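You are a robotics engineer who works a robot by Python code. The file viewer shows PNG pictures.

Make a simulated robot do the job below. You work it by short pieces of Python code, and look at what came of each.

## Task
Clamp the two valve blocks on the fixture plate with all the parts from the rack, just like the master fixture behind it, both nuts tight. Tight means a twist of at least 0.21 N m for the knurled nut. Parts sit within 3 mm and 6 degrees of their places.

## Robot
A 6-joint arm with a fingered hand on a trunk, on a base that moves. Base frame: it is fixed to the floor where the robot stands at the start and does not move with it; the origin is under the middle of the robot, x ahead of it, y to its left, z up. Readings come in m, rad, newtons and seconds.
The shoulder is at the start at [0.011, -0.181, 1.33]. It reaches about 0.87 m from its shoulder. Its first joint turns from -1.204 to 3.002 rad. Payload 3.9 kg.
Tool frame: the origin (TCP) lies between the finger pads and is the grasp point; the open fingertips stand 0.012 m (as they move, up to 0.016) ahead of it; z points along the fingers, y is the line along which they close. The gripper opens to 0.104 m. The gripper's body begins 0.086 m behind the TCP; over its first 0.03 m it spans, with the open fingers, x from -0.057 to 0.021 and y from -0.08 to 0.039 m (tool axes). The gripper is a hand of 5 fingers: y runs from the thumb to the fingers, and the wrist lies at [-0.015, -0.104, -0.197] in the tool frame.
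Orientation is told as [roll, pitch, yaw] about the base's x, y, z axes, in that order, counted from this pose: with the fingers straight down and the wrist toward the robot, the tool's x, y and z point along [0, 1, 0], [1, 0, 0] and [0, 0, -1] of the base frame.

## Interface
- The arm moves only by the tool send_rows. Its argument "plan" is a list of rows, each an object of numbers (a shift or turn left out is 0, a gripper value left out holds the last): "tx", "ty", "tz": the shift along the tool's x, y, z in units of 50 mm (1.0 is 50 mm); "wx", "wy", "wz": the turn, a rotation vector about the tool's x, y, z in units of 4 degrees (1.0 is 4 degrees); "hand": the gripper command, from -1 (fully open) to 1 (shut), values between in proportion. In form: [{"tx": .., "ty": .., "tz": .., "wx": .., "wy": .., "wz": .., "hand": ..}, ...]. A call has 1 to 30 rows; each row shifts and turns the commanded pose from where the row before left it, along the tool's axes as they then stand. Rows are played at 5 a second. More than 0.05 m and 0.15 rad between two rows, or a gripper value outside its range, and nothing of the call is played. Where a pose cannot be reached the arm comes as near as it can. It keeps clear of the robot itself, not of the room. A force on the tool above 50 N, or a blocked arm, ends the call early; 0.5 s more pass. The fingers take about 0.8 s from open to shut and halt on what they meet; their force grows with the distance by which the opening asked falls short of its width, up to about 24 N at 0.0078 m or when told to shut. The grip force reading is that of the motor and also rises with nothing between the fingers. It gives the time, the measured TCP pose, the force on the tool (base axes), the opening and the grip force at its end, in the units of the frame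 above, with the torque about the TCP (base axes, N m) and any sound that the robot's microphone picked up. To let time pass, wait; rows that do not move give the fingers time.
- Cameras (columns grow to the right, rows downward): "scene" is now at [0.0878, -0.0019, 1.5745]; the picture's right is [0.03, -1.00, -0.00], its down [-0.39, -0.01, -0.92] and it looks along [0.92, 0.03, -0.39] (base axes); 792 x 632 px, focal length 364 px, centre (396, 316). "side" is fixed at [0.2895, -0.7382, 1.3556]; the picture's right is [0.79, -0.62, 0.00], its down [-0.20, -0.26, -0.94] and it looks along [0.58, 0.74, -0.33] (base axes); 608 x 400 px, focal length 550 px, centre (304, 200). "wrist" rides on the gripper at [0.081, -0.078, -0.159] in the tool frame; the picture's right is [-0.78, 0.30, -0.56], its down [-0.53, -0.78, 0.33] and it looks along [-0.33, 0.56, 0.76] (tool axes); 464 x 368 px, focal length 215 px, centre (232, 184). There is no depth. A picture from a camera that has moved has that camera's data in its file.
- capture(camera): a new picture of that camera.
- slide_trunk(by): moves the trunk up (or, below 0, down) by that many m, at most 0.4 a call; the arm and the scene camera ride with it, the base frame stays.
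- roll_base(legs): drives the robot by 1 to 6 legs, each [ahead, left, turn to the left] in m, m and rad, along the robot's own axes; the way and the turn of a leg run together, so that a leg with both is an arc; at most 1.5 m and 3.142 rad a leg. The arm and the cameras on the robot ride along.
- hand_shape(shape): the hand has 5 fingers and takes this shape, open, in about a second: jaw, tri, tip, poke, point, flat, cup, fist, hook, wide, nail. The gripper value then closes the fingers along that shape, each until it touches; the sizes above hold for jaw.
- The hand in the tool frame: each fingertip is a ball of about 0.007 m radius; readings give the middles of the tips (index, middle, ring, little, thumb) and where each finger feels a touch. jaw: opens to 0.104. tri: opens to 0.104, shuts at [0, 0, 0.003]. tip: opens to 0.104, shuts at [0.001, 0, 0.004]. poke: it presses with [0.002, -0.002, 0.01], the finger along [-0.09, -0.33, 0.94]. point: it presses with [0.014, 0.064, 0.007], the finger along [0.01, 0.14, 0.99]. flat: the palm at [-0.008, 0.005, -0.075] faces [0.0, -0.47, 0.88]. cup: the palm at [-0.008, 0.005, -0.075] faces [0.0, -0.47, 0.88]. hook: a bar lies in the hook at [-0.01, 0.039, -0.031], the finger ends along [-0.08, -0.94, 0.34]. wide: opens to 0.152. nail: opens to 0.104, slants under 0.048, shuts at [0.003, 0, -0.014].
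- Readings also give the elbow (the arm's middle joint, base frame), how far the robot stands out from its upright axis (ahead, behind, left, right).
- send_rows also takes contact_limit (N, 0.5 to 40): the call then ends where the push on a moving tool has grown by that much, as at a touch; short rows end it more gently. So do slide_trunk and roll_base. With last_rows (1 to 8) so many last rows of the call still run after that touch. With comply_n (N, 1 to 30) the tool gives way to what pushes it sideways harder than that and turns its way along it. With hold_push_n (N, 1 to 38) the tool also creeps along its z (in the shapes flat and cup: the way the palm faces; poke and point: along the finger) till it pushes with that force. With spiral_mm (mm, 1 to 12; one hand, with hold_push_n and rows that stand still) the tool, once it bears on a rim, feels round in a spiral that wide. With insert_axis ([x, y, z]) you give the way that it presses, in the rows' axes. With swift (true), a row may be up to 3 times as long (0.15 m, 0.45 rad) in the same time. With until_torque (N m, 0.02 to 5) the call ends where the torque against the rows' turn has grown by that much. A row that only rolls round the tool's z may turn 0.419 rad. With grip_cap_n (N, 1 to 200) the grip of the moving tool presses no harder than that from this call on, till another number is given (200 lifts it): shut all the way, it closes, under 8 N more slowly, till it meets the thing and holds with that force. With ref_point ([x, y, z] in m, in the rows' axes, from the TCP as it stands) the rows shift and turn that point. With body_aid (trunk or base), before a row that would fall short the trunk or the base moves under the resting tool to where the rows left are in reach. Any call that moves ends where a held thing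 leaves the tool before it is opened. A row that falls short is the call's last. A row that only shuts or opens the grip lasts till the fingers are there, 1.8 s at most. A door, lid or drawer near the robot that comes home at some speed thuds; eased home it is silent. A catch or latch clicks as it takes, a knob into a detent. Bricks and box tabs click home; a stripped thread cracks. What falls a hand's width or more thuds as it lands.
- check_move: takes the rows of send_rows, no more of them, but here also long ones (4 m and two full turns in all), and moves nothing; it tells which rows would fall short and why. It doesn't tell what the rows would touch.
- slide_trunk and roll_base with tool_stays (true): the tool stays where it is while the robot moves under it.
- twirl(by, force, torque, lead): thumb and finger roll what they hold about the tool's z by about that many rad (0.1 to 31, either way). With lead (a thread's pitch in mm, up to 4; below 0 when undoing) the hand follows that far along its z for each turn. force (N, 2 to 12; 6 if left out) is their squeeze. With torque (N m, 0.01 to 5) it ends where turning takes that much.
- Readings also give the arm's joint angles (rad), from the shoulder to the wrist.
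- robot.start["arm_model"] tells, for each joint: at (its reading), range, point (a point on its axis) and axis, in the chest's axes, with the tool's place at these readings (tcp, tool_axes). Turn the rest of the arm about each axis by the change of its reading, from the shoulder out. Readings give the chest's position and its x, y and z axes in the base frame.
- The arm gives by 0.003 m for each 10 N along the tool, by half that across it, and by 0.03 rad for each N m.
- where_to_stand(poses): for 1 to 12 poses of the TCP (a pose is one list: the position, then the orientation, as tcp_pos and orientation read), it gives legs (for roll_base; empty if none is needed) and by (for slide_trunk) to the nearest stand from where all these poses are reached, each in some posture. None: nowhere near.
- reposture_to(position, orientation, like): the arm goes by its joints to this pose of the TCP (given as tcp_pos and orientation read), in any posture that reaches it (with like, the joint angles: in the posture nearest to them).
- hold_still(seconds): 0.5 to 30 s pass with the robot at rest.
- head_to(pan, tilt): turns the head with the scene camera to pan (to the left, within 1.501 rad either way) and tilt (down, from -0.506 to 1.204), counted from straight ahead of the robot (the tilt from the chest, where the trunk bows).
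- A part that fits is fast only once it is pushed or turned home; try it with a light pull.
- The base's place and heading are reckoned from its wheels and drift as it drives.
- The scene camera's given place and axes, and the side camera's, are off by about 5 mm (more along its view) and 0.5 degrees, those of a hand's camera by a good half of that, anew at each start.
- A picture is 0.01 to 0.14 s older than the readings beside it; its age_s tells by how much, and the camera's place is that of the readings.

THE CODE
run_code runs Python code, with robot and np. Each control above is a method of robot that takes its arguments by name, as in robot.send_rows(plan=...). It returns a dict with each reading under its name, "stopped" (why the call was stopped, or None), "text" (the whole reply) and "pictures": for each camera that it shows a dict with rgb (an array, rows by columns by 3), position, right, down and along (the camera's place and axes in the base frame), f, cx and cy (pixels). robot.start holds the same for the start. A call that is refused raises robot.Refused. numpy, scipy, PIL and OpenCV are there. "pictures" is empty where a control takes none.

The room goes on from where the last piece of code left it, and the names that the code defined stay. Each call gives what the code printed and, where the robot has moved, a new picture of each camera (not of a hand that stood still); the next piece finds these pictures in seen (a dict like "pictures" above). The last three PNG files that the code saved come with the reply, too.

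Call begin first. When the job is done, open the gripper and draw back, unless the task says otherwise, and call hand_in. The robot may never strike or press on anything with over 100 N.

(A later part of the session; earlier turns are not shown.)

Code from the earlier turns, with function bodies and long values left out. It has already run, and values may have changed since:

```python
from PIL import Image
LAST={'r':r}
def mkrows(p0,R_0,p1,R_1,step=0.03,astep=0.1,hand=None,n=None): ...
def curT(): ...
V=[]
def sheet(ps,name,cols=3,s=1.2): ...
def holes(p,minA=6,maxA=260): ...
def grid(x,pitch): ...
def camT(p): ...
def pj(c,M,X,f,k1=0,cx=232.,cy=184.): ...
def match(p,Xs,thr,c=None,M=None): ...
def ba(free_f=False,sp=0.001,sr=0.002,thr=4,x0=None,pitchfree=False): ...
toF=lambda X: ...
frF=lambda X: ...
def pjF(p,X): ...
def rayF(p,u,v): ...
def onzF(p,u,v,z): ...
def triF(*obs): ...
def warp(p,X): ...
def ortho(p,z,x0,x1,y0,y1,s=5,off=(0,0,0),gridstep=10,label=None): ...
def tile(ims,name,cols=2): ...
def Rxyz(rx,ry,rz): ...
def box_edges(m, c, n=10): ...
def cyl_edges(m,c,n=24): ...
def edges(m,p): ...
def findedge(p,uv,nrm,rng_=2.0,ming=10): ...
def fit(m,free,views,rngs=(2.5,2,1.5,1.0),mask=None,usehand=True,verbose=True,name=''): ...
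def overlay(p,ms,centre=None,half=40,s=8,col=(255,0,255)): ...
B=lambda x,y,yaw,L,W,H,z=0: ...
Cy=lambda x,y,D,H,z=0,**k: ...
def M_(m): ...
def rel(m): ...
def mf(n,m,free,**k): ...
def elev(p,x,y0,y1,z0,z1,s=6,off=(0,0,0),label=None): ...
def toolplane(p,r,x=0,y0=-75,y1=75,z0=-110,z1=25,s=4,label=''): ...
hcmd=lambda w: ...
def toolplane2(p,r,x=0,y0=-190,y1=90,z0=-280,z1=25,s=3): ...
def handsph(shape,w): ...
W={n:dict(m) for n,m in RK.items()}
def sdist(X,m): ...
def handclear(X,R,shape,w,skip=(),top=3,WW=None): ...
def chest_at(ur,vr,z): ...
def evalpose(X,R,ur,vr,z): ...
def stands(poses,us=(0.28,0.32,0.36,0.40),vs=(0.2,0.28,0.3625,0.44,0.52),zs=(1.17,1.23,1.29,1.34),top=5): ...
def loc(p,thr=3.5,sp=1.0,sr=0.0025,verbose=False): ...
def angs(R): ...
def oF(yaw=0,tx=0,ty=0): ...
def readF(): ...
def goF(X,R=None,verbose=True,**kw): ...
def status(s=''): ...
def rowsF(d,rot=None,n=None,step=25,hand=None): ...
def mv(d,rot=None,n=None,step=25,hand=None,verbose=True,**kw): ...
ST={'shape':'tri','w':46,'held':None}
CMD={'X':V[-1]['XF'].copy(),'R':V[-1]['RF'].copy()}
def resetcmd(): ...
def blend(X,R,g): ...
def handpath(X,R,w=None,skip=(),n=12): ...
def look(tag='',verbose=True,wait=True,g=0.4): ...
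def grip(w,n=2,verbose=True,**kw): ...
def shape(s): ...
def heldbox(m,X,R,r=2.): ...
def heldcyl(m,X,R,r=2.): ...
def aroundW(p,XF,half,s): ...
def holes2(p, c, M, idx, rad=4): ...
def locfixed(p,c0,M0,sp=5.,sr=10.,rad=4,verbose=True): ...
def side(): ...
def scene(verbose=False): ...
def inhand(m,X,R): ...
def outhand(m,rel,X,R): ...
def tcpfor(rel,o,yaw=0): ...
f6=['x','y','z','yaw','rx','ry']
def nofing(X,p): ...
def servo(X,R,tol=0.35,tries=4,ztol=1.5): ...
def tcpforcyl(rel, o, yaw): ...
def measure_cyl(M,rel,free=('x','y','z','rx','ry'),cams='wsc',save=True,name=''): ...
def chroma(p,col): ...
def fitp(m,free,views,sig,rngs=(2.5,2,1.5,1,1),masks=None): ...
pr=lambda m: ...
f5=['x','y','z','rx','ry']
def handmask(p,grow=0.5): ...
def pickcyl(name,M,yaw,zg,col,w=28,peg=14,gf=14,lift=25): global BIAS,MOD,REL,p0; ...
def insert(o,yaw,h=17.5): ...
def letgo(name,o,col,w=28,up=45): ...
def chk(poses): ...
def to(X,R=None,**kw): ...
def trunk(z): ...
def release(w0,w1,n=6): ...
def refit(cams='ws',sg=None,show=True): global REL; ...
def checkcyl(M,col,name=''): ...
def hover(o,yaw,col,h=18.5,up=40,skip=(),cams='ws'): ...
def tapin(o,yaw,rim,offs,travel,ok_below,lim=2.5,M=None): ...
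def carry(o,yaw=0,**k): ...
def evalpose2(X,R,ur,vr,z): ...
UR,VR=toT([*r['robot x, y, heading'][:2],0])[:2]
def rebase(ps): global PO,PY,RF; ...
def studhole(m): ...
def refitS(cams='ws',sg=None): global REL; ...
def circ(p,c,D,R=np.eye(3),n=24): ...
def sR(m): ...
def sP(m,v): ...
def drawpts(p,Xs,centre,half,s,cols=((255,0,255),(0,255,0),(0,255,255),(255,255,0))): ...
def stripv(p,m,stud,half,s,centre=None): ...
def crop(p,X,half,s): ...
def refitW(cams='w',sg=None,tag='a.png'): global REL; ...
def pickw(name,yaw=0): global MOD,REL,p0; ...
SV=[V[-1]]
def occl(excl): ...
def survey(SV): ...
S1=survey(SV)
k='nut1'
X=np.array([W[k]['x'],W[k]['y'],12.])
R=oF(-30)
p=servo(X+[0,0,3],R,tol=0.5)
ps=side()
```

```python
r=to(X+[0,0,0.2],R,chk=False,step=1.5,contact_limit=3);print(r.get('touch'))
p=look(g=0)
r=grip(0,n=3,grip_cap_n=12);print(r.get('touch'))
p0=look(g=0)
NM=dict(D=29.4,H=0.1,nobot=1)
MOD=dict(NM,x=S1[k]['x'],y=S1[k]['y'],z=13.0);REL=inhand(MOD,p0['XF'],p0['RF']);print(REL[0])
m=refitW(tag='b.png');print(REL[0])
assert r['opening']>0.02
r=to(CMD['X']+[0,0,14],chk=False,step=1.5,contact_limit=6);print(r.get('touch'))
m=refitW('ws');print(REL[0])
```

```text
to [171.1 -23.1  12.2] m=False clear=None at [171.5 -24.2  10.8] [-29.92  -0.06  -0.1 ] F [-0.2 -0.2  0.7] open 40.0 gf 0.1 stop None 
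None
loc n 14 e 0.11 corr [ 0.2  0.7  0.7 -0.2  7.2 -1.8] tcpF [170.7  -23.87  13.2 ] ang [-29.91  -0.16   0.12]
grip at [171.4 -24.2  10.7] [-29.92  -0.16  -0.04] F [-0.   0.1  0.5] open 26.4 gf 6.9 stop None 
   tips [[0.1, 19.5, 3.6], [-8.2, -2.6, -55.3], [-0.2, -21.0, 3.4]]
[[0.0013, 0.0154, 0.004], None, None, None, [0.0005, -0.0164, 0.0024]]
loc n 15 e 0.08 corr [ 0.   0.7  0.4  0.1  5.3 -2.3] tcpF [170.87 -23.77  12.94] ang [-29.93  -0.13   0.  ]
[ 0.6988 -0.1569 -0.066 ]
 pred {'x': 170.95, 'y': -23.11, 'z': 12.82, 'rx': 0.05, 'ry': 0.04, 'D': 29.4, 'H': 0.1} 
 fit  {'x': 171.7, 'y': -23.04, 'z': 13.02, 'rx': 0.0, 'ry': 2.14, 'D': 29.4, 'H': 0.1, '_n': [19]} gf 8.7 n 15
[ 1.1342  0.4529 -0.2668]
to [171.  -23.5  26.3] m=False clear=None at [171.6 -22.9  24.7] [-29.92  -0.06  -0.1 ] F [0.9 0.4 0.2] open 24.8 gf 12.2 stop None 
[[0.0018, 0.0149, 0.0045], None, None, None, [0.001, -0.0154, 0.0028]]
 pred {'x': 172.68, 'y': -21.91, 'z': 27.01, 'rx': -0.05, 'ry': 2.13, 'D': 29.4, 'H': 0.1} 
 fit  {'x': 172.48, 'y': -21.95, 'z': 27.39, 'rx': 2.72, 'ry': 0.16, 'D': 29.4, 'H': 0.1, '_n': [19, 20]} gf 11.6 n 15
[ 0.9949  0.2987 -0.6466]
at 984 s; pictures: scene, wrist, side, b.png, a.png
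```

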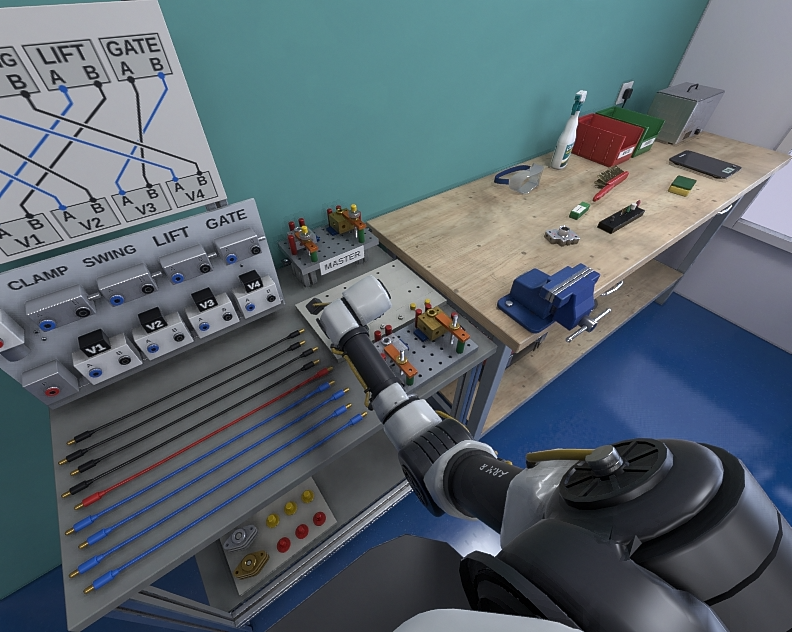

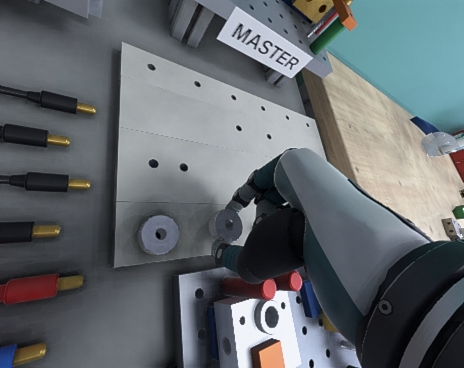

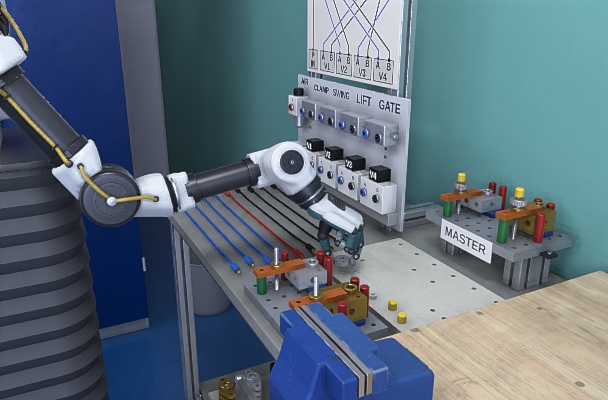

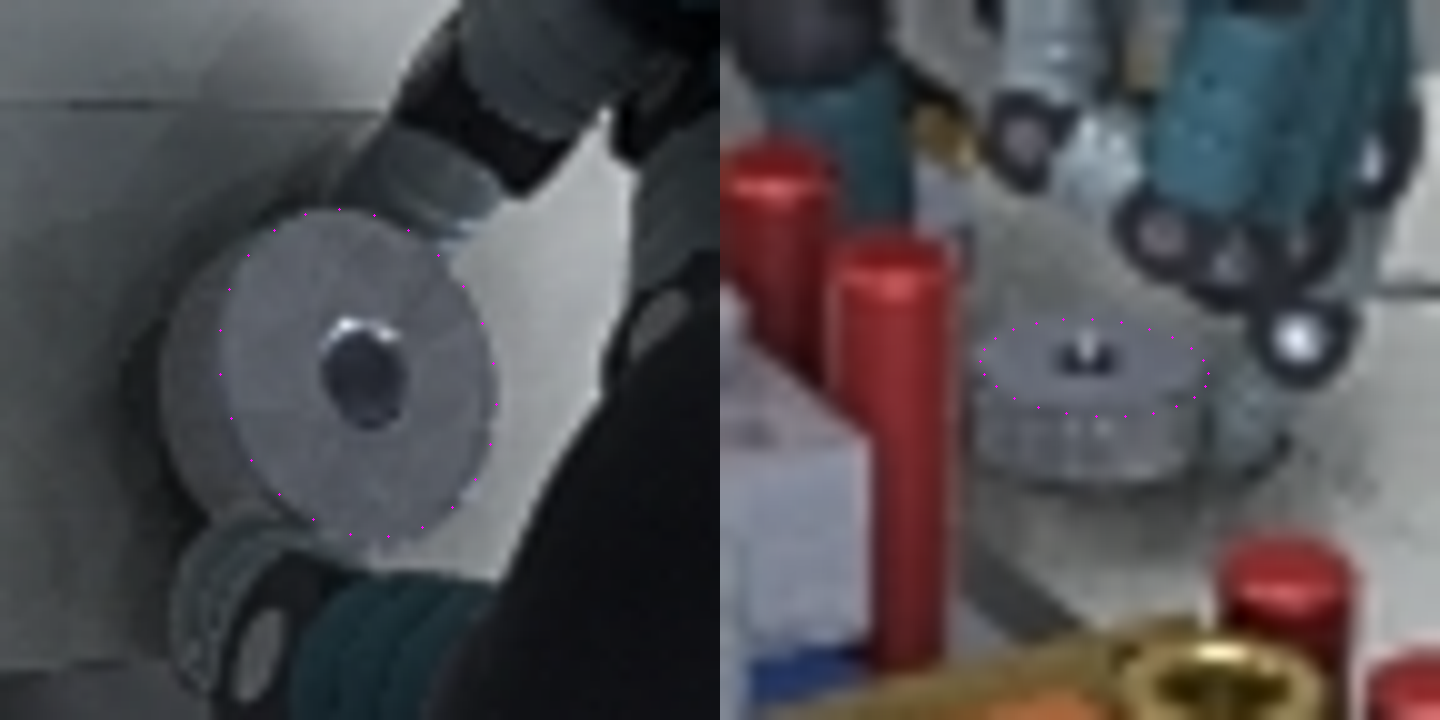

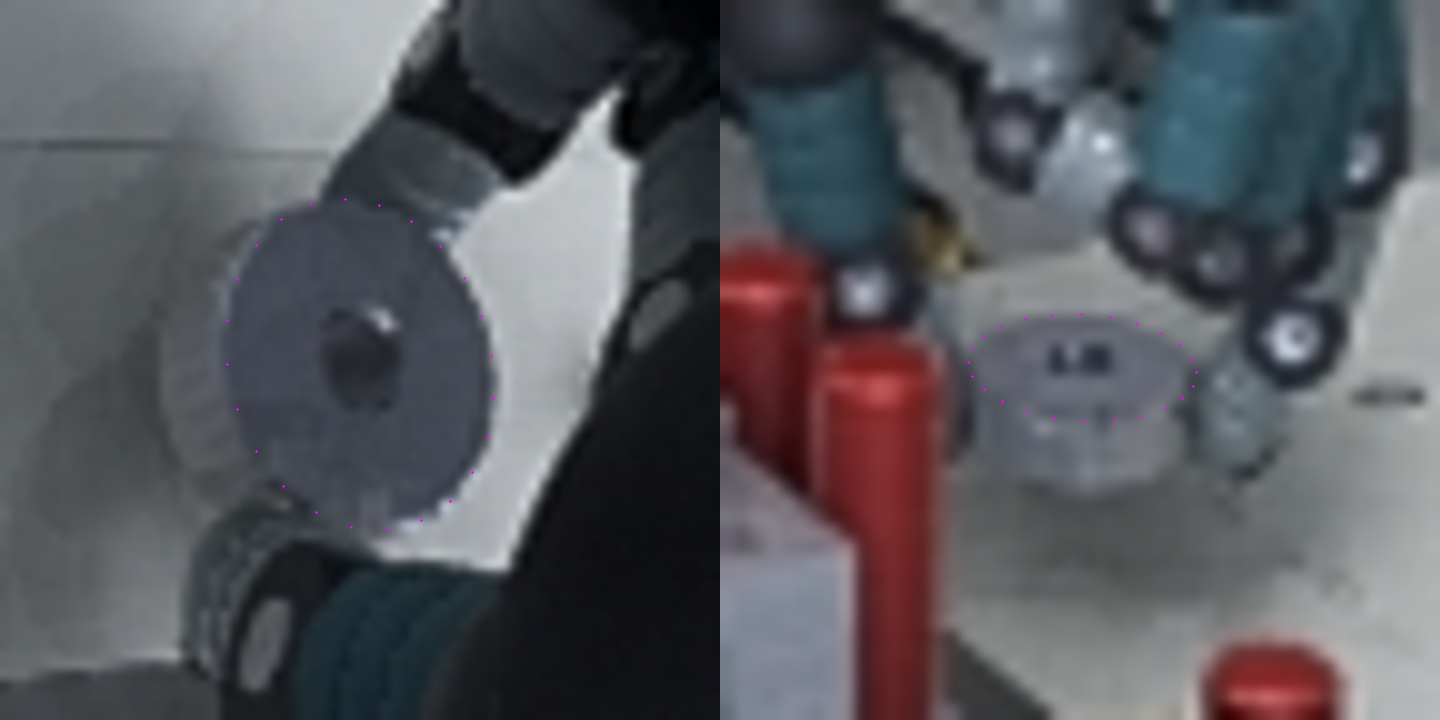

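```python
del W['nut1'];p=V[-1]
ST['held']=heldcyl(Cy(m['x'],m['y'],30,15,m['z']-15),p['XF'],p['RF'])
to(CMD['X']+[3,0,70],step=8,skip=('rack','plate'),verbose=False)
to([130,-110,130],oF(-25),step=12,verbose=False)
to([30,-180,128],oF(-20),step=12)
# full head model: origin at the head's underside
REL=(REL[0]+REL[1]@np.array([0,0,-10.]),REL[1]);MOD=dict(D=29.8,H=10.,x=0,y=0,z=0)
def refitN(cams='ws',sg=None,tag='a.png',stud=None):
    global REL
    p=look(g=0.4,verbose=False);vs=[p]+([side()] if 's' in cams else [])
    m0=outhand(MOD,REL,p['XF'],p['RF'])
    m=fitp(m0,f5,vs,sg or dict(x=2,y=2,z=1.0,rx=4,ry=4),rngs=(3,2.5,2,1.5,1,1),masks=handmask(p))
    print(' pred',pr(m0),'\n fit ',pr(m),'gf',LAST['r']['grasp_force'],'n',p['n'],'hub bottom',np.round(sP(m,[0,0,-5]),2))
    if len(vs)==1: vs=vs+[side()]
    tile([overlay(v,[m]+([stud] if stud else []),half=(36 if v is p else 24),s=(10 if v is p else 15)) for v in vs],tag,len(vs))
    REL=inhand(m,p['XF'],p['RF']);return m
m=refitN(stud=W['studR'])
```

```text
to [  30. -180.  128.] m=0.59 clear=(19.8, 'studR', 'held') at [  30.4 -177.5  127.5] [-19.84   0.12  -0.17] F [-0.   0.2 -0.7] open 24.3 gf 11.8 stop None 
 pred {'x': 30.57, 'y': -177.65, 'z': 117.86, 'rx': 2.96, 'ry': 0.36, 'D': 29.8, 'H': 10.0} 
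 fit  {'x': 30.53, 'y': -176.42, 'z': 118.72, 'rx': 4.04, 'ry': -1.7, 'D': 29.8, 'H': 10.0, '_n': [32, 35]} gf 12.2 n 20 hub bottom [  30.68 -176.07  113.74]
at 992 s; pictures: scene, wrist, side, a.png
```

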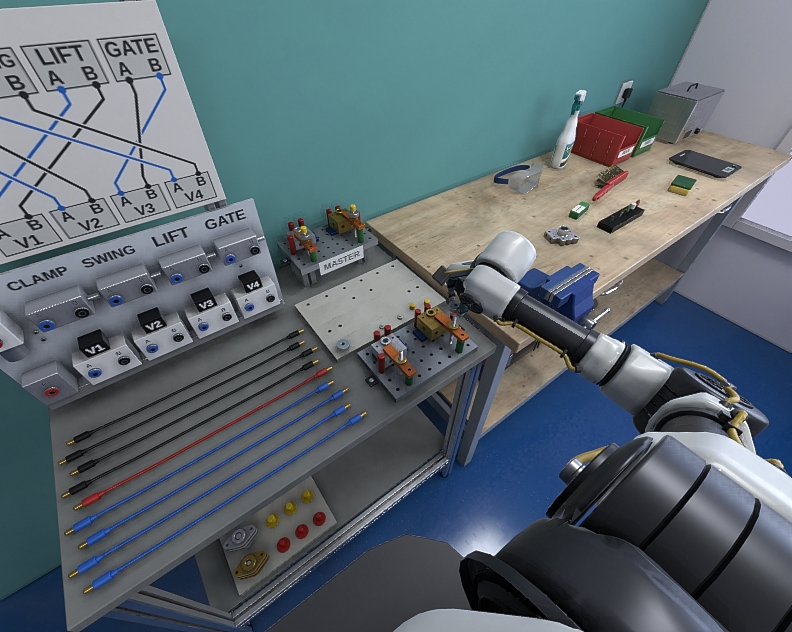

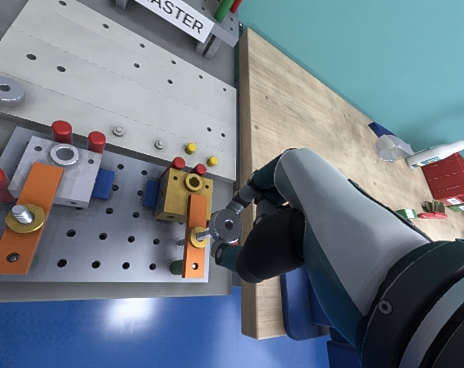

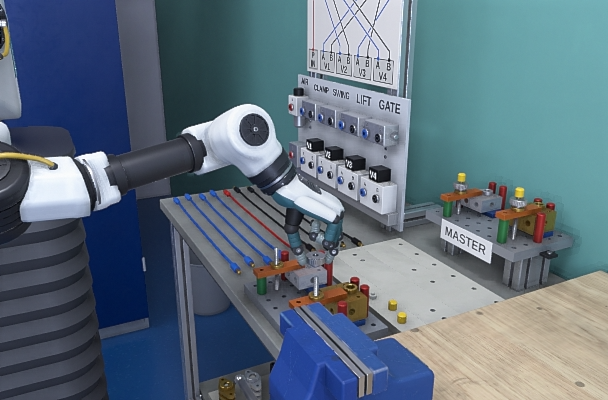

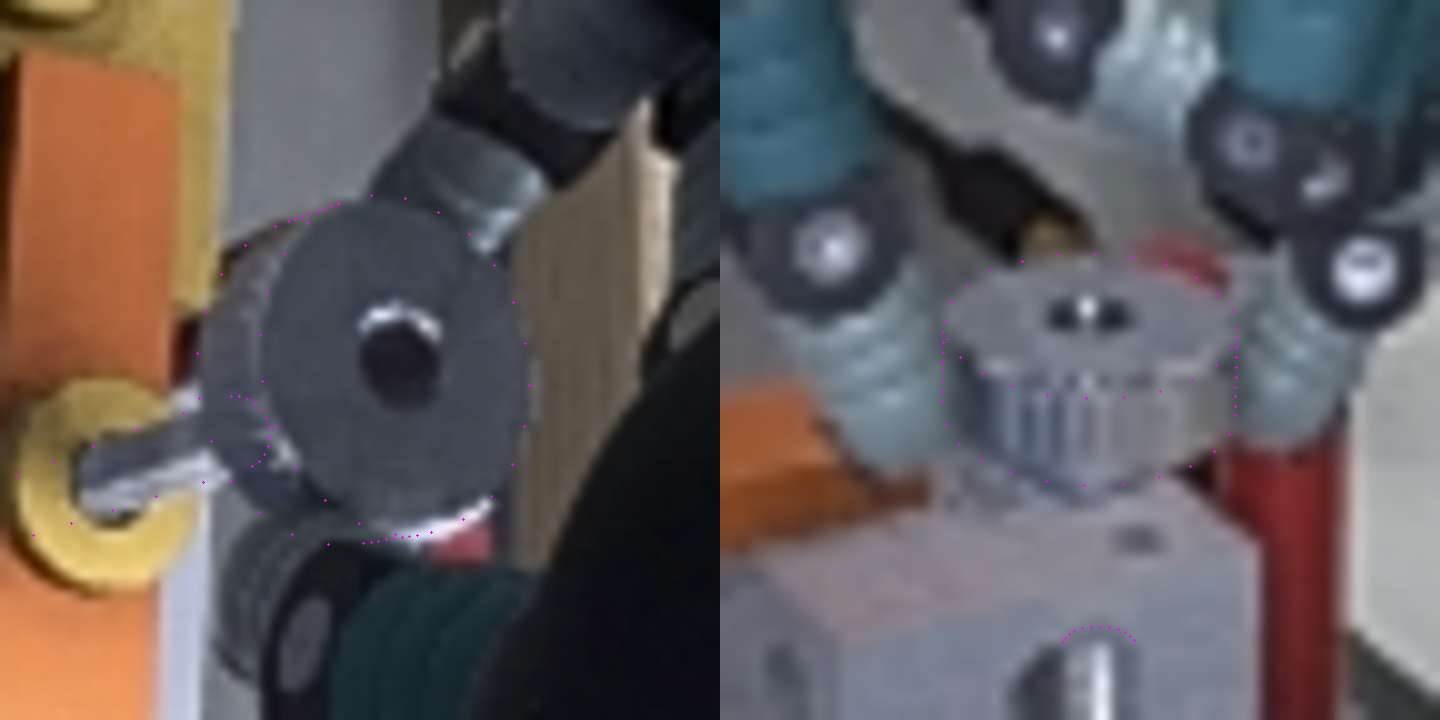

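```python
idx=[i for i,v in enumerate(V) if v is p0][0]
for v in V[idx-2:]:
    m0=outhand(MOD,REL,v['XF'],v['RF'])
    if v['XF'][2]<16: m0.update(x=171.3,y=-23.1,z=3,rx=0,ry=0)
    mm=fitp(m0,f5,[v],dict(x=2,y=2,z=1.0,rx=6,ry=6),rngs=(2.5,2,1.5,1,1),masks=handmask(v))
    rel=inhand(mm,v['XF'],v['RF']);a=-rel[1][:,2]
    print(np.round(v['XF'],1),pr(mm),'axis in tool (deg)',np.round(np.degrees(a[:2]),1),'top',np.round(rel[0]+rel[1][:,2]*10,2))
u,v_=pjF(V[-1],sP(m,[0,0,5]))
tile([np.array(Image.fromarray(v['rgb']).crop((int(u)-30,int(v_)-30,int(u)+30,int(v_)+30)).resize((480,480),Image.BICUBIC)) for v in V[idx:]],'a.png',3)
```

```text
[171.5 -22.9  14.5] {'x': 171.17, 'y': -23.41, 'z': 3.25, 'rx': 0.52, 'ry': 1.22, 'D': 29.8, 'H': 10.0, '_n': [31]} axis in tool (deg) [-0.1 -1.5] top [-0.56  0.24  1.28]
[170.7 -23.9  13.2] {'x': 171.03, 'y': -23.7, 'z': 3.34, 'rx': 0.22, 'ry': 2.19, 'D': 29.8, 'H': 10.0, '_n': [32]} axis in tool (deg) [-0.7 -2. ] top [ 0.47  0.56 -0.13]
[170.9 -23.8  12.9] {'x': 171.09, 'y': -22.96, 'z': 3.4, 'rx': 0.34, 'ry': 2.42, 'D': 29.8, 'H': 10.0, '_n': [33]} axis in tool (deg) [-0.8 -2.3] top [ 0.97  0.18 -0.45]
[170.7 -23.8  12.8] {'x': 171.2, 'y': -22.4, 'z': 3.59, 'rx': 1.7, 'ry': 1.9, 'D': 29.8, 'H': 10.0, '_n': [35]} axis in tool (deg) [ 0.6 -2.5] top [ 1.35  0.14 -0.83]
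[171.7 -22.7  26.7] {'x': 172.7, 'y': -20.3, 'z': 18.69, 'rx': 3.69, 'ry': -3.76, 'D': 29.8, 'H': 10.0, '_n': [32]} axis in tool (deg) [5.2 1.4] top [ 1.65 -0.57 -1.9 ]
[  30.  -179.   127.2] {'x': 30.79, 'y': -176.36, 'z': 118.78, 'rx': 4.73, 'ry': -3.12, 'D': 29.8, 'H': 10.0, '_n': [32]} axis in tool (deg) [5.3 1.1] top [ 1.8  -0.4  -1.53]
at 992 s; pictures: a.png
```

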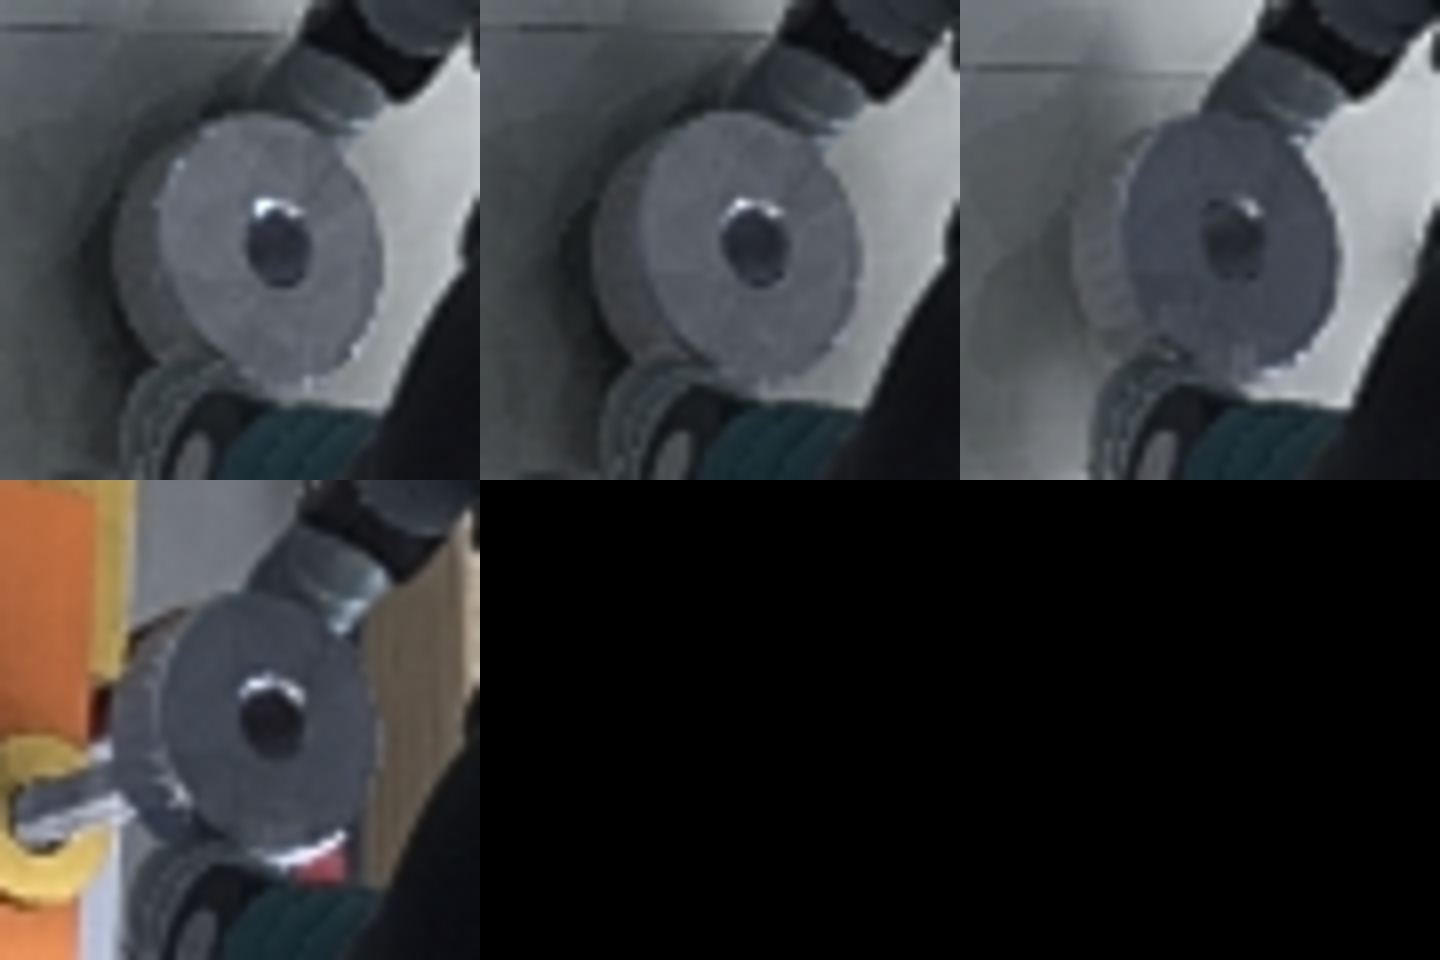

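```python
p=V[-1];m1=dict(m,rx=4.4,ry=-2.5);REL=inhand(m1,p['XF'],p['RF'])
X,R=tcpforcyl(REL,[30,-180,104],-20);print(X,angs(R))
to(X+[0,0,6],R,step=6,skip=('studR',));look(verbose=False)
to(X,R,step=4,skip=('studR',),verbose=False)
p=servo(X,R,tol=0.3)
m=refitN(stud=W['studR'])
```

```text
[  29.8561 -181.9222  112.6583] [-19.92  -4.23   2.22]
to [  29.9 -181.9  118.7] m=0.65 clear=(40.2, 'washR', 'held') at [  30.2 -182.   116.6] [-20.03  -4.13   2.06] F [-0.3  0.1 -1.3] open 24.3 gf 12.0 stop None 
servo 3 err [ 0.1  -0.19 -0.05] n 20 cmd-X [ 0.08 -0.1  -0.26]
 pred {'x': 30.06, 'y': -180.3, 'z': 103.99, 'rx': -0.22, 'ry': 0.13, 'D': 29.8, 'H': 10.0} 
 fit  {'x': 28.93, 'y': -179.77, 'z': 105.63, 'rx': -0.97, 'ry': 4.74, 'D': 29.8, 'H': 10.0, '_n': [28, 37]} gf 12.0 n 20 hub bottom [  28.51 -179.85  100.64]
at 999 s; pictures: scene, wrist, side, a.png
```

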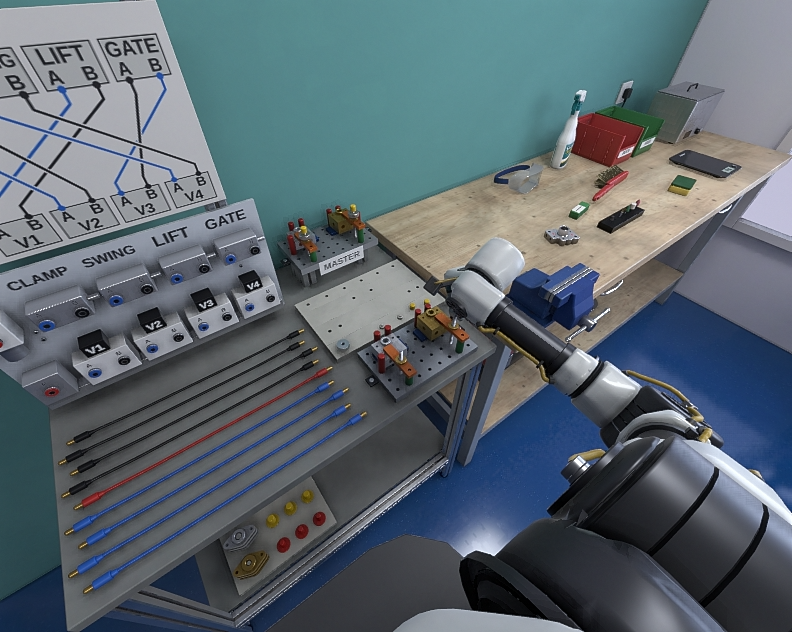

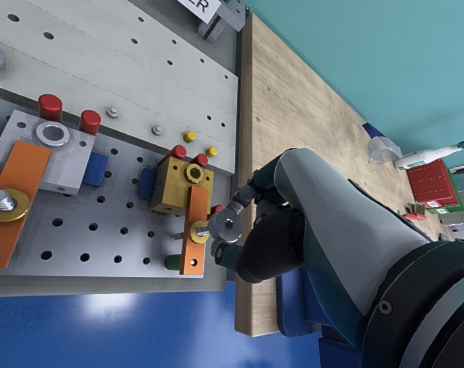

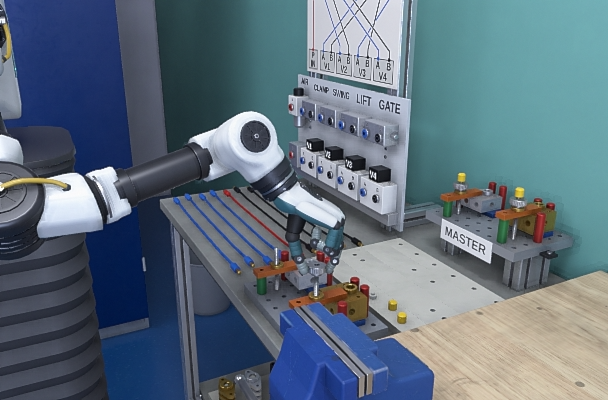

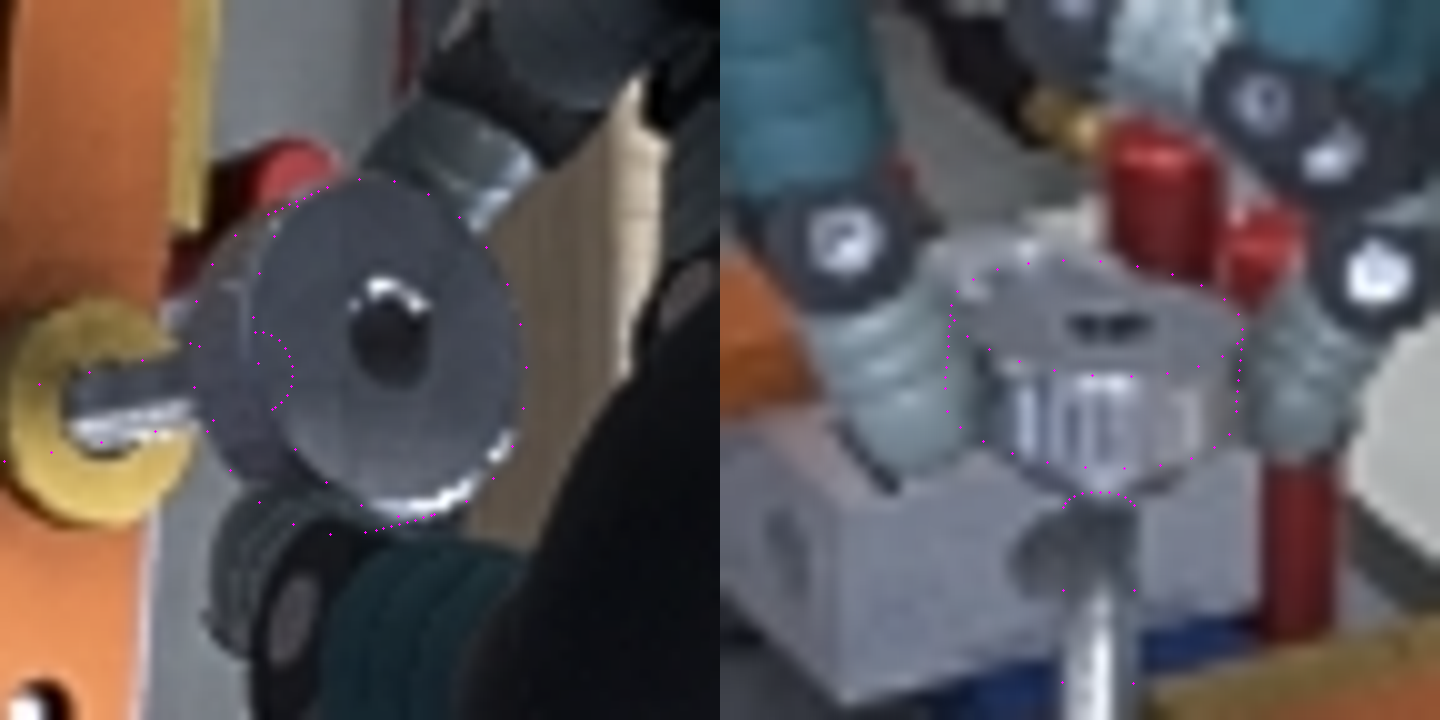

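```python
p=V[-1];ps=side()
REL1=inhand(m1,V[idx+3]['XF'],V[idx+3]['RF'])
m0=outhand(MOD,REL1,p['XF'],p['RF']);print(pr(m0))
mm=fitp(m0,f5,[p],dict(x=2,y=2,z=1.0,rx=6,ry=6),rngs=(2,1.5,1,1),masks=handmask(p));rel=inhand(mm,p['XF'],p['RF']);print(pr(mm),np.round(np.degrees(-rel[1][:2,2]),1))
def darkc(p,X,r):
    u,v=pjF(p,np.array(X,float));g=p['rgb'].astype(float).mean(2)
    yy,xx=np.mgrid[:g.shape[0],:g.shape[1]]+0.5
    for it in range(3):
        k=np.hypot(xx-u,yy-v)<r;ring=(np.hypot(xx-u,yy-v)<r+1.5)&~k
        bg=np.median(g[ring]);w=np.abs(g[k]-bg);w=np.minimum(w,np.percentile(w,75));w=np.clip(w-0.35*w.max(),0,None)
        u,v=(w*xx[k]).sum()/w.sum(),(w*yy[k]).sum()/w.sum()
    return np.array([u,v])
c0=sP(m0,[0,0,10]);a=darkc(p,c0,7);b=darkc(ps,c0,4.5)
print(c0,a,pjF(p,c0),b,pjF(ps,c0))
def nutv(v,m,half,s):
    X,T,vis=edges(m,v);return drawpts(v,[X[vis],circ(v,sP(m,[0,0,10]),9,sR(m)),circ(v,sP(m,[0,0,-5]),16,sR(m))],sP(m,[0,0,5]),half,s)
tile([nutv(p,m0,36,10),nutv(ps,m0,24,15)],'a.png',2)
```

```text
{'x': 30.06, 'y': -180.3, 'z': 103.99, 'rx': -0.22, 'ry': 0.13, 'D': 29.8, 'H': 10.0}
{'x': 29.47, 'y': -180.79, 'z': 104.29, 'rx': -1.62, 'ry': 3.6, 'D': 29.8, 'H': 10.0, '_n': [28]} [ 2.2 -2.1]
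[  30.0795 -180.2578  113.9863] [229.0844 224.0787] [229.1174 225.3156] [316.6702 267.6183] [316.5167 265.2411]
at 999 s; pictures: a.png
```

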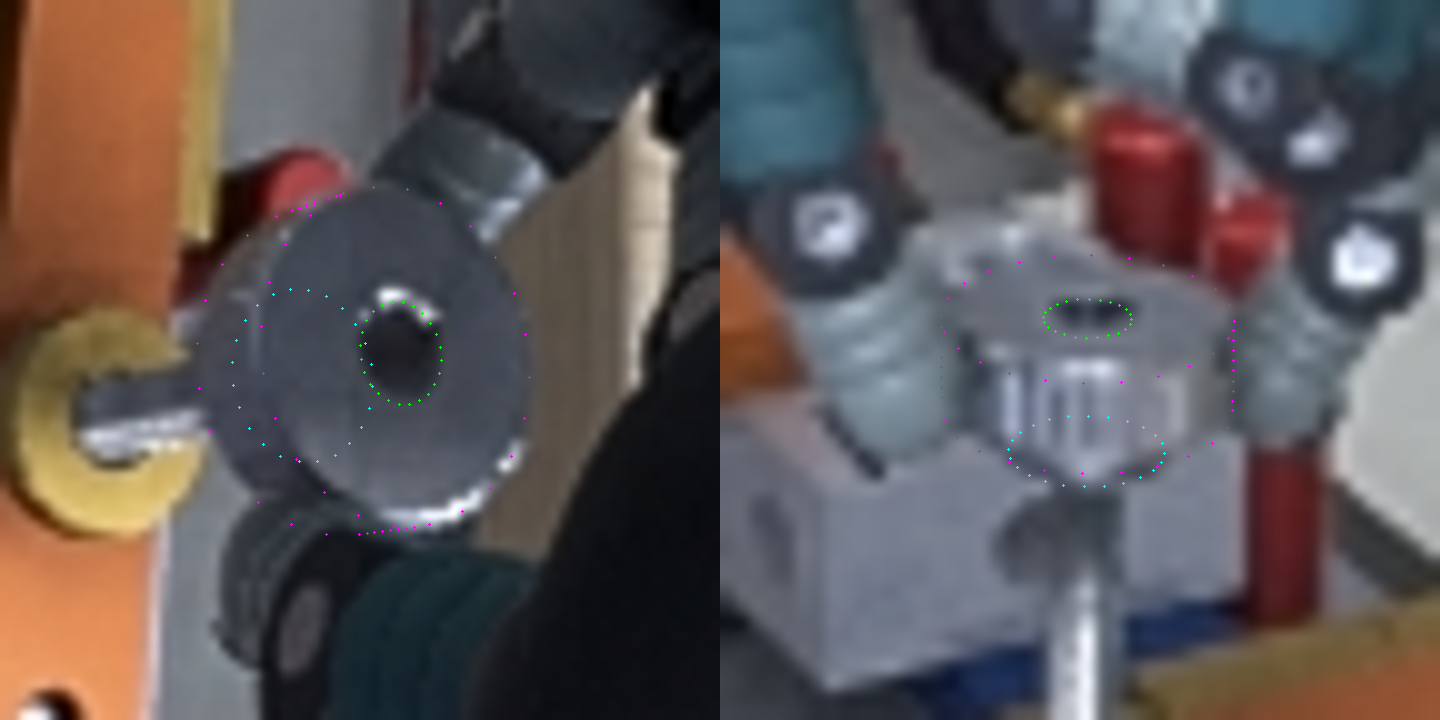

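```python
to(CMD['X']+[0,0,25],step=8,skip=('studR',),verbose=False)
for X in ([-10,-180,250],[0,-180,230],[10,-160,240]):
    print(X,pjF(ps,np.array(X,float)),evalpose(np.array(X,float),oF(-20),UR,VR,1.335)[:2],chk([(X,oF(-20))])['text'][:80])
to([-10,-180,250],oF(-20),step=15)
p=look();ps=side()
m0=outhand(MOD,(REL1[0],p['RF'].T),p['XF'],p['RF'])
tile([nutv(p,m0,36,10),nutv(ps,m0,24,15),crop(p,sP(m0,[0,0,5]),36,10),crop(ps,sP(m0,[0,0,5]),24,15)],'a.png',2)
```

```text
[-10, -180, 250] [292.224  184.0198] (-1, 0) would fall short: row 1 (row 1: the arm can't take that pose from this posture; 
[0, -180, 230] [298.5894 196.3342] (-1, 0) would fall short: row 1 (row 1: the arm can't take that pose from this posture; 
[10, -160, 240] [298.5711 184.9393] (-1, 0) would fall short: row 1 (row 1: the arm can't take that pose from this posture; 
Traceback (most recent call last):
  File "code136", line 4, in <module>
    to([-10,-180,250],oF(-20),step=15)
    ~~^^^^^^^^^^^^^^^^^^^^^^^^^^^^^^^^
  File "code56", line 8, in to
    if 'would fall short' in c: raise Exception(c['text'])
                                ^^^^^^^^^^^^^^^^^^^^^^^^^^
Exception: would fall short: row 2, 3 (row 2: the arm can't take that pose from this posture; short by 0.039 m and 0.035 rad; the last pose is in reach with the trunk moved by -0.25 m; with body_aid the robot looks for a place from which the rows are in reach)
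fingertips at the last pose, as now bent (base frame): [[0.748, -0.153, 1.112], [0.726, -0.149, 1.174], [0.716, -0.163, 1.182], [0.708, -0.172, 1.186], [0.715, -0.133, 1.113]]
at 1000 s; pictures: scene, wrist, side
```

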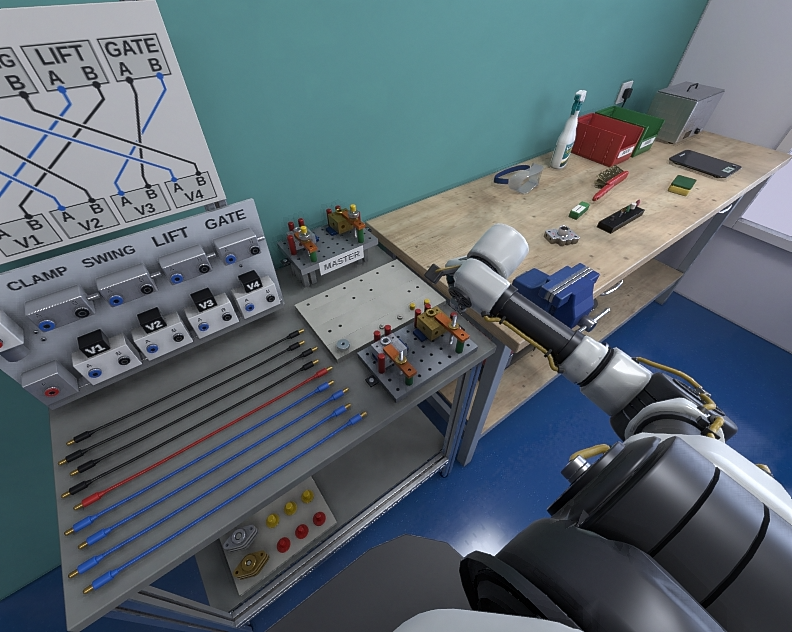

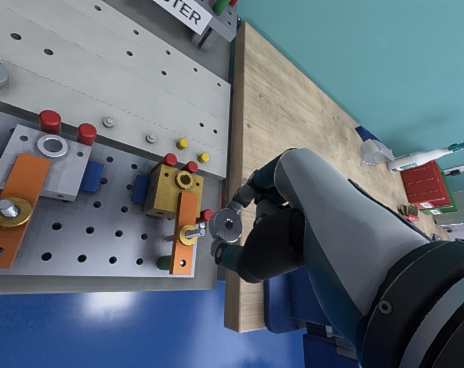

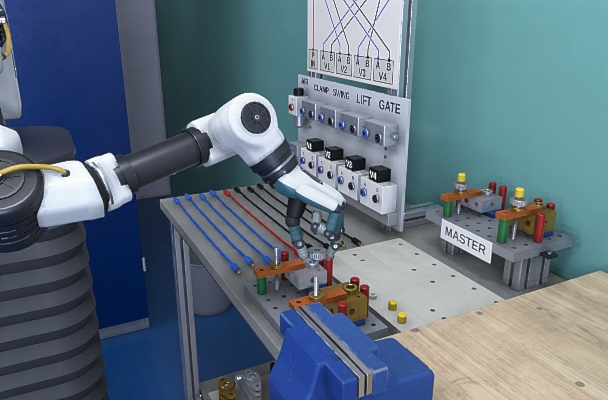

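```python
X=np.array([150,-185,115.]);print(pjF(ps,X))
to([60,-180,135],oF(-20),step=15,verbose=False);to(X,oF(-20),step=15)
p=look();ps=side()
m0=outhand(MOD,(np.array([1.1,0.2,9.4]),p['RF'].T),p['XF'],p['RF'])
for vs in ([p],[ps],[p,ps]):
    mm=fitp(m0,f5,vs,dict(x=1.5,y=1.5,z=1.0,rx=6,ry=6),rngs=(2,1.5,1,1),masks=handmask(p));rel=inhand(mm,p['XF'],p['RF']);print(pr(mm),np.round(np.degrees(-rel[1][:2,2]),1),rel[0])
tile([nutv(p,mm,36,10),nutv(ps,mm,24,15),crop(p,sP(mm,[0,0,5]),36,10),crop(ps,sP(mm,[0,0,5]),24,15)],'a.png',2)
```

```text
[383.3183 250.835 ]
to [ 150. -185.  115.] m=0.71 clear=(32.2, 'studR', 'thumb') at [ 150.8 -185.6  113.5] [-19.9    0.15   0.07] F [ 1.  -0.  -0.8] open 24.4 gf 12.0 stop None 
loc n 22 e 0.07 corr [-0.6  0.8  0.8 -1.6  2.4 -2.2] tcpF [ 150.91 -185.25  114.29] ang [-20.06   0.07   0.15]
{'x': 151.69, 'y': -183.28, 'z': 105.32, 'rx': 2.85, 'ry': -0.85, 'D': 29.8, 'H': 10.0, '_n': [34]} [ 2.9 -0. ] [2.1152 0.0829 8.9724]
{'x': 150.82, 'y': -182.81, 'z': 105.64, 'rx': 1.65, 'ry': 1.32, 'D': 29.8, 'H': 10.0, '_n': [36]} [ 1.1 -1.6] [ 2.2616 -0.8968  8.6559]
{'x': 151.28, 'y': -183.06, 'z': 105.73, 'rx': 2.57, 'ry': 2.16, 'D': 29.8, 'H': 10.0, '_n': [31, 33]} [ 1.7 -2.7] [ 2.1815 -0.3776  8.5621]
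at 1004 s; pictures: scene, wrist, side, a.png
```

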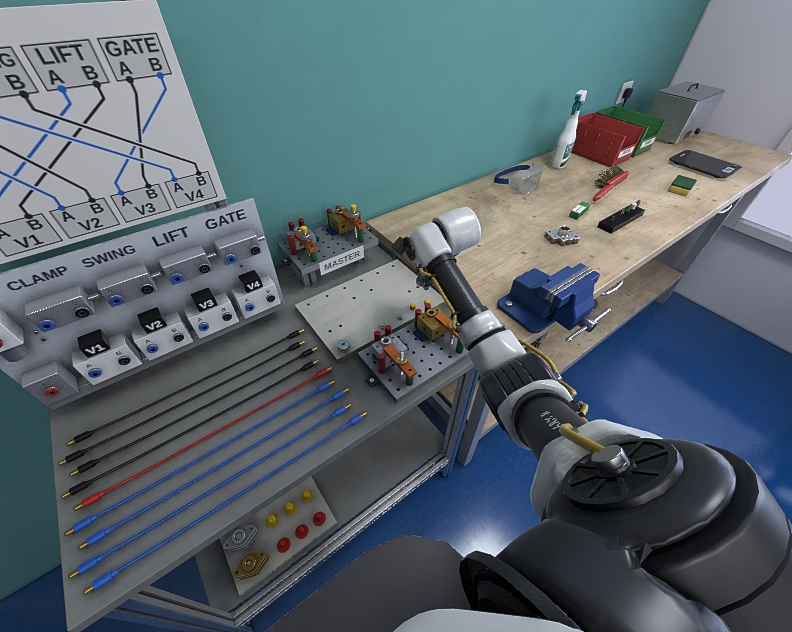

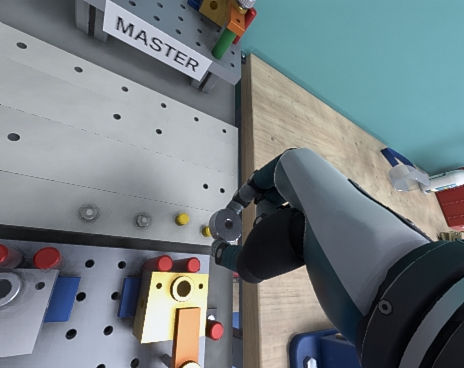

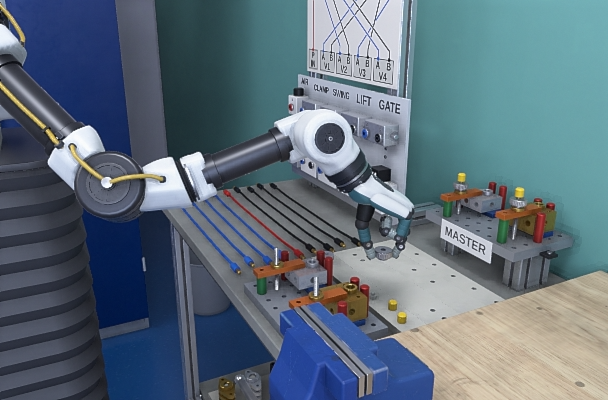

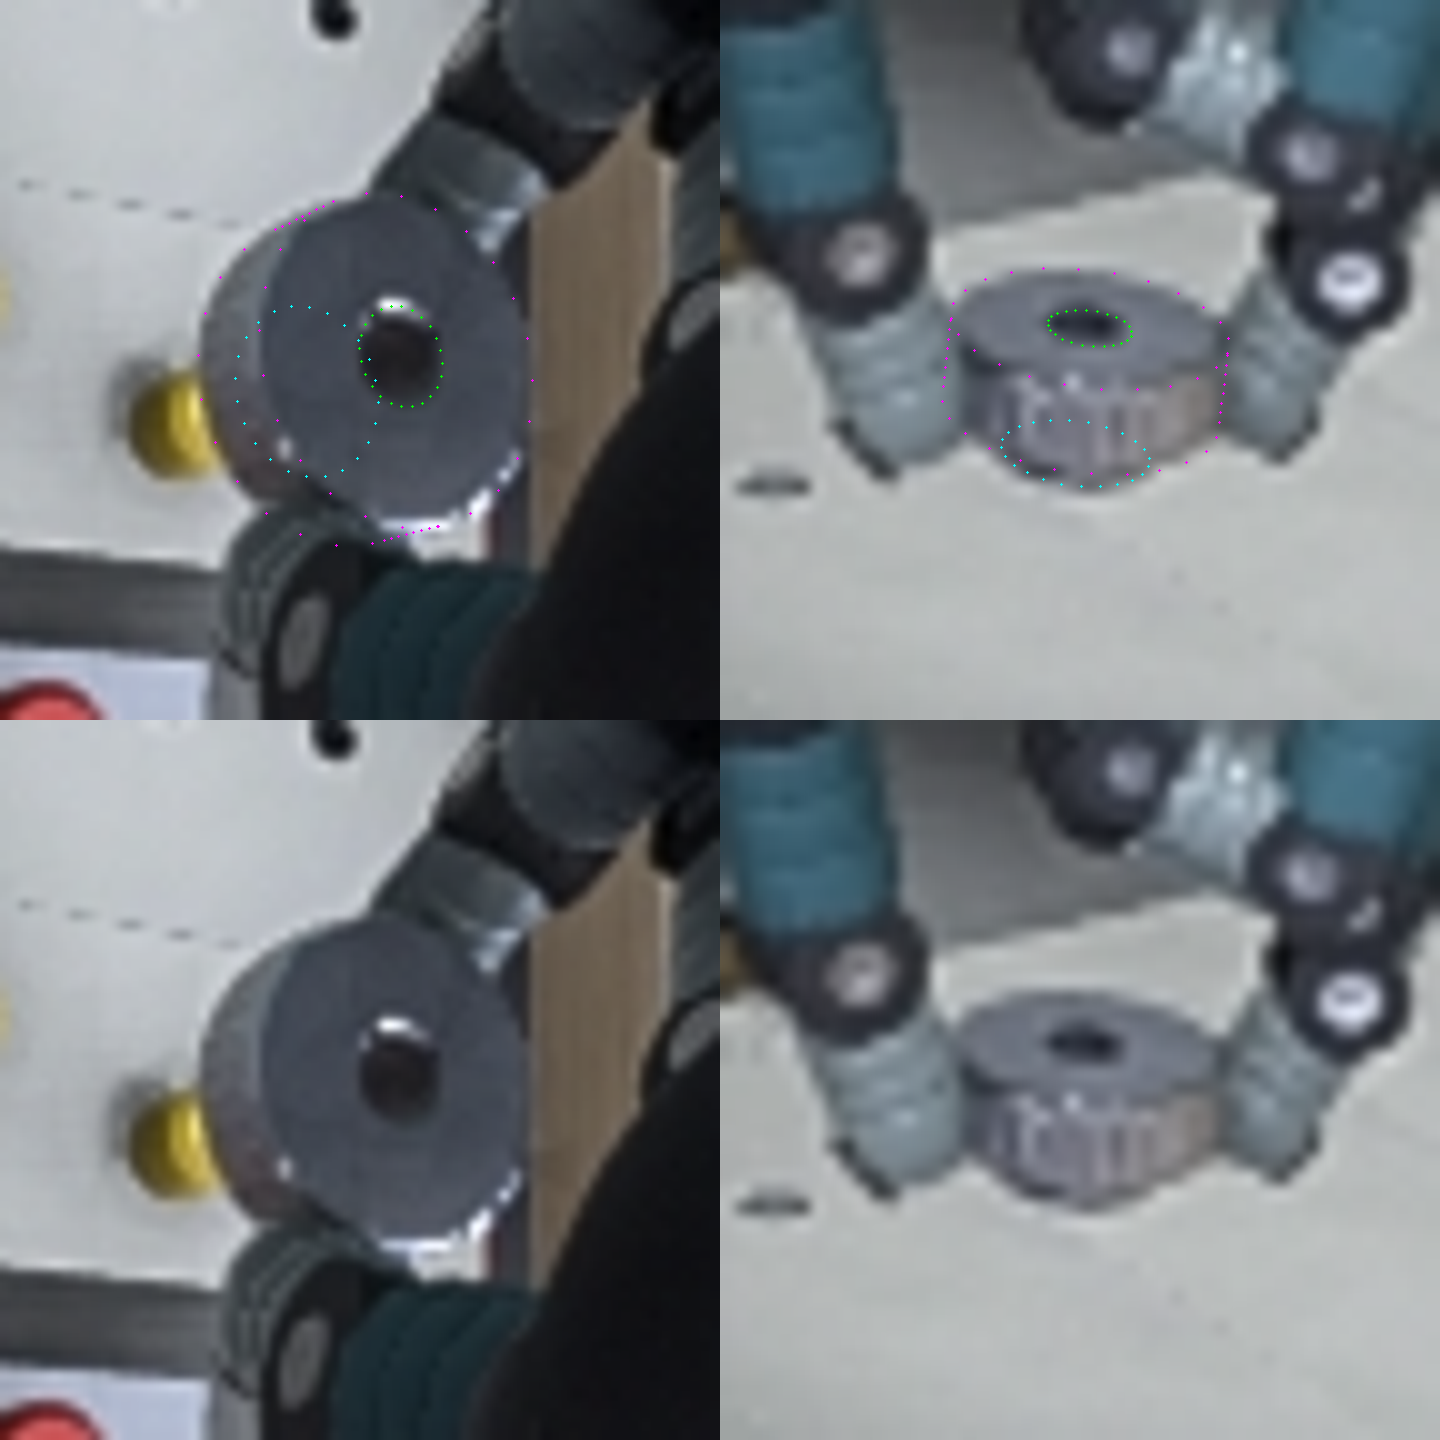

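```python
def axrel(ax,ay):
    a=-np.array([np.radians(ax),np.radians(ay),1.]);a/=np.linalg.norm(a);x=np.cross([0,1,0],a);x/=np.linalg.norm(x);return np.c_[x,np.cross(a,x),a]
m0=outhand(MOD,(np.array([1.9,-0.2,8.7]),axrel(1.3,-0.7)),p['XF'],p['RF'])
mm=fitp(m0,['x','y','z'],[p,ps],dict(x=1.5,y=1.5,z=1.0),rngs=(2,1.5,1,1),masks=handmask(p));REL=inhand(mm,p['XF'],p['RF']);print(pr(mm),REL[0],REL[0]+REL[1][:,2]*10)
RELN=REL
to([60,-180,130],step=15,verbose=False)
X,R=tcpforcyl(REL,[30,-180,102],-20);print(X,angs(R))
to(X+[0,0,14],R,step=8,skip=('studR',));look(verbose=False)
to(X,R,step=4,skip=('studR',),verbose=False)
p=servo(X,R,tol=0.3)
r=to(CMD['X']+[0,0,-14],chk=False,step=1.0,contact_limit=2)
p=look(g=0);ps=side();m=outhand(MOD,REL,p['XF'],p['RF']);print(pr(m),'hub',sP(m,[0,0,-5]))
tile([nutv(p,m,36,10),nutv(ps,m,24,15)],'a.png',2)
```

```text
{'x': 151.48, 'y': -183.24, 'z': 105.65, 'rx': 1.53, 'ry': 0.36, 'D': 29.8, 'H': 10.0, '_n': [33, 34]} [ 2.0838 -0.12    8.6348] [ 1.8572  0.002  -1.3615]
[  29.3679 -181.7787  110.6807] [-20.    -1.46  -0.21]
to [  29.4 -181.8  124.7] m=0.65 clear=(47.0, 'washR', 'held') at [  27.5 -180.9  123.7] [-19.85  -1.35  -0.18] F [-0.2 -0.4 -0.5] open 24.4 gf 12.2 stop None 
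servo 0 err [ 0.05 -0.13 -0.28] n 21 cmd-X [ 0.11 -0.21 -0.25]
to [  29.5 -182.    96.4] m=False clear=None at [  30.  -182.4   96.7] [-19.96  -1.29  -0.02] F [-0.  -0.8 -0.4] open 24.4 gf 12.4 stop None 
loc n 21 e 0.05 corr [-0.3 -0.6  0.1 -0.7 -0.5 -2.4] tcpF [  29.61 -182.13   96.85] ang [-20.09  -1.28  -0.22]
{'x': 30.24, 'y': -180.33, 'z': 88.17, 'rx': 0.18, 'ry': -0.01, 'D': 29.8, 'H': 10.0} hub [  30.2442 -180.3098   83.1721]
at 1013 s; pictures: scene, wrist, side, a.png
```

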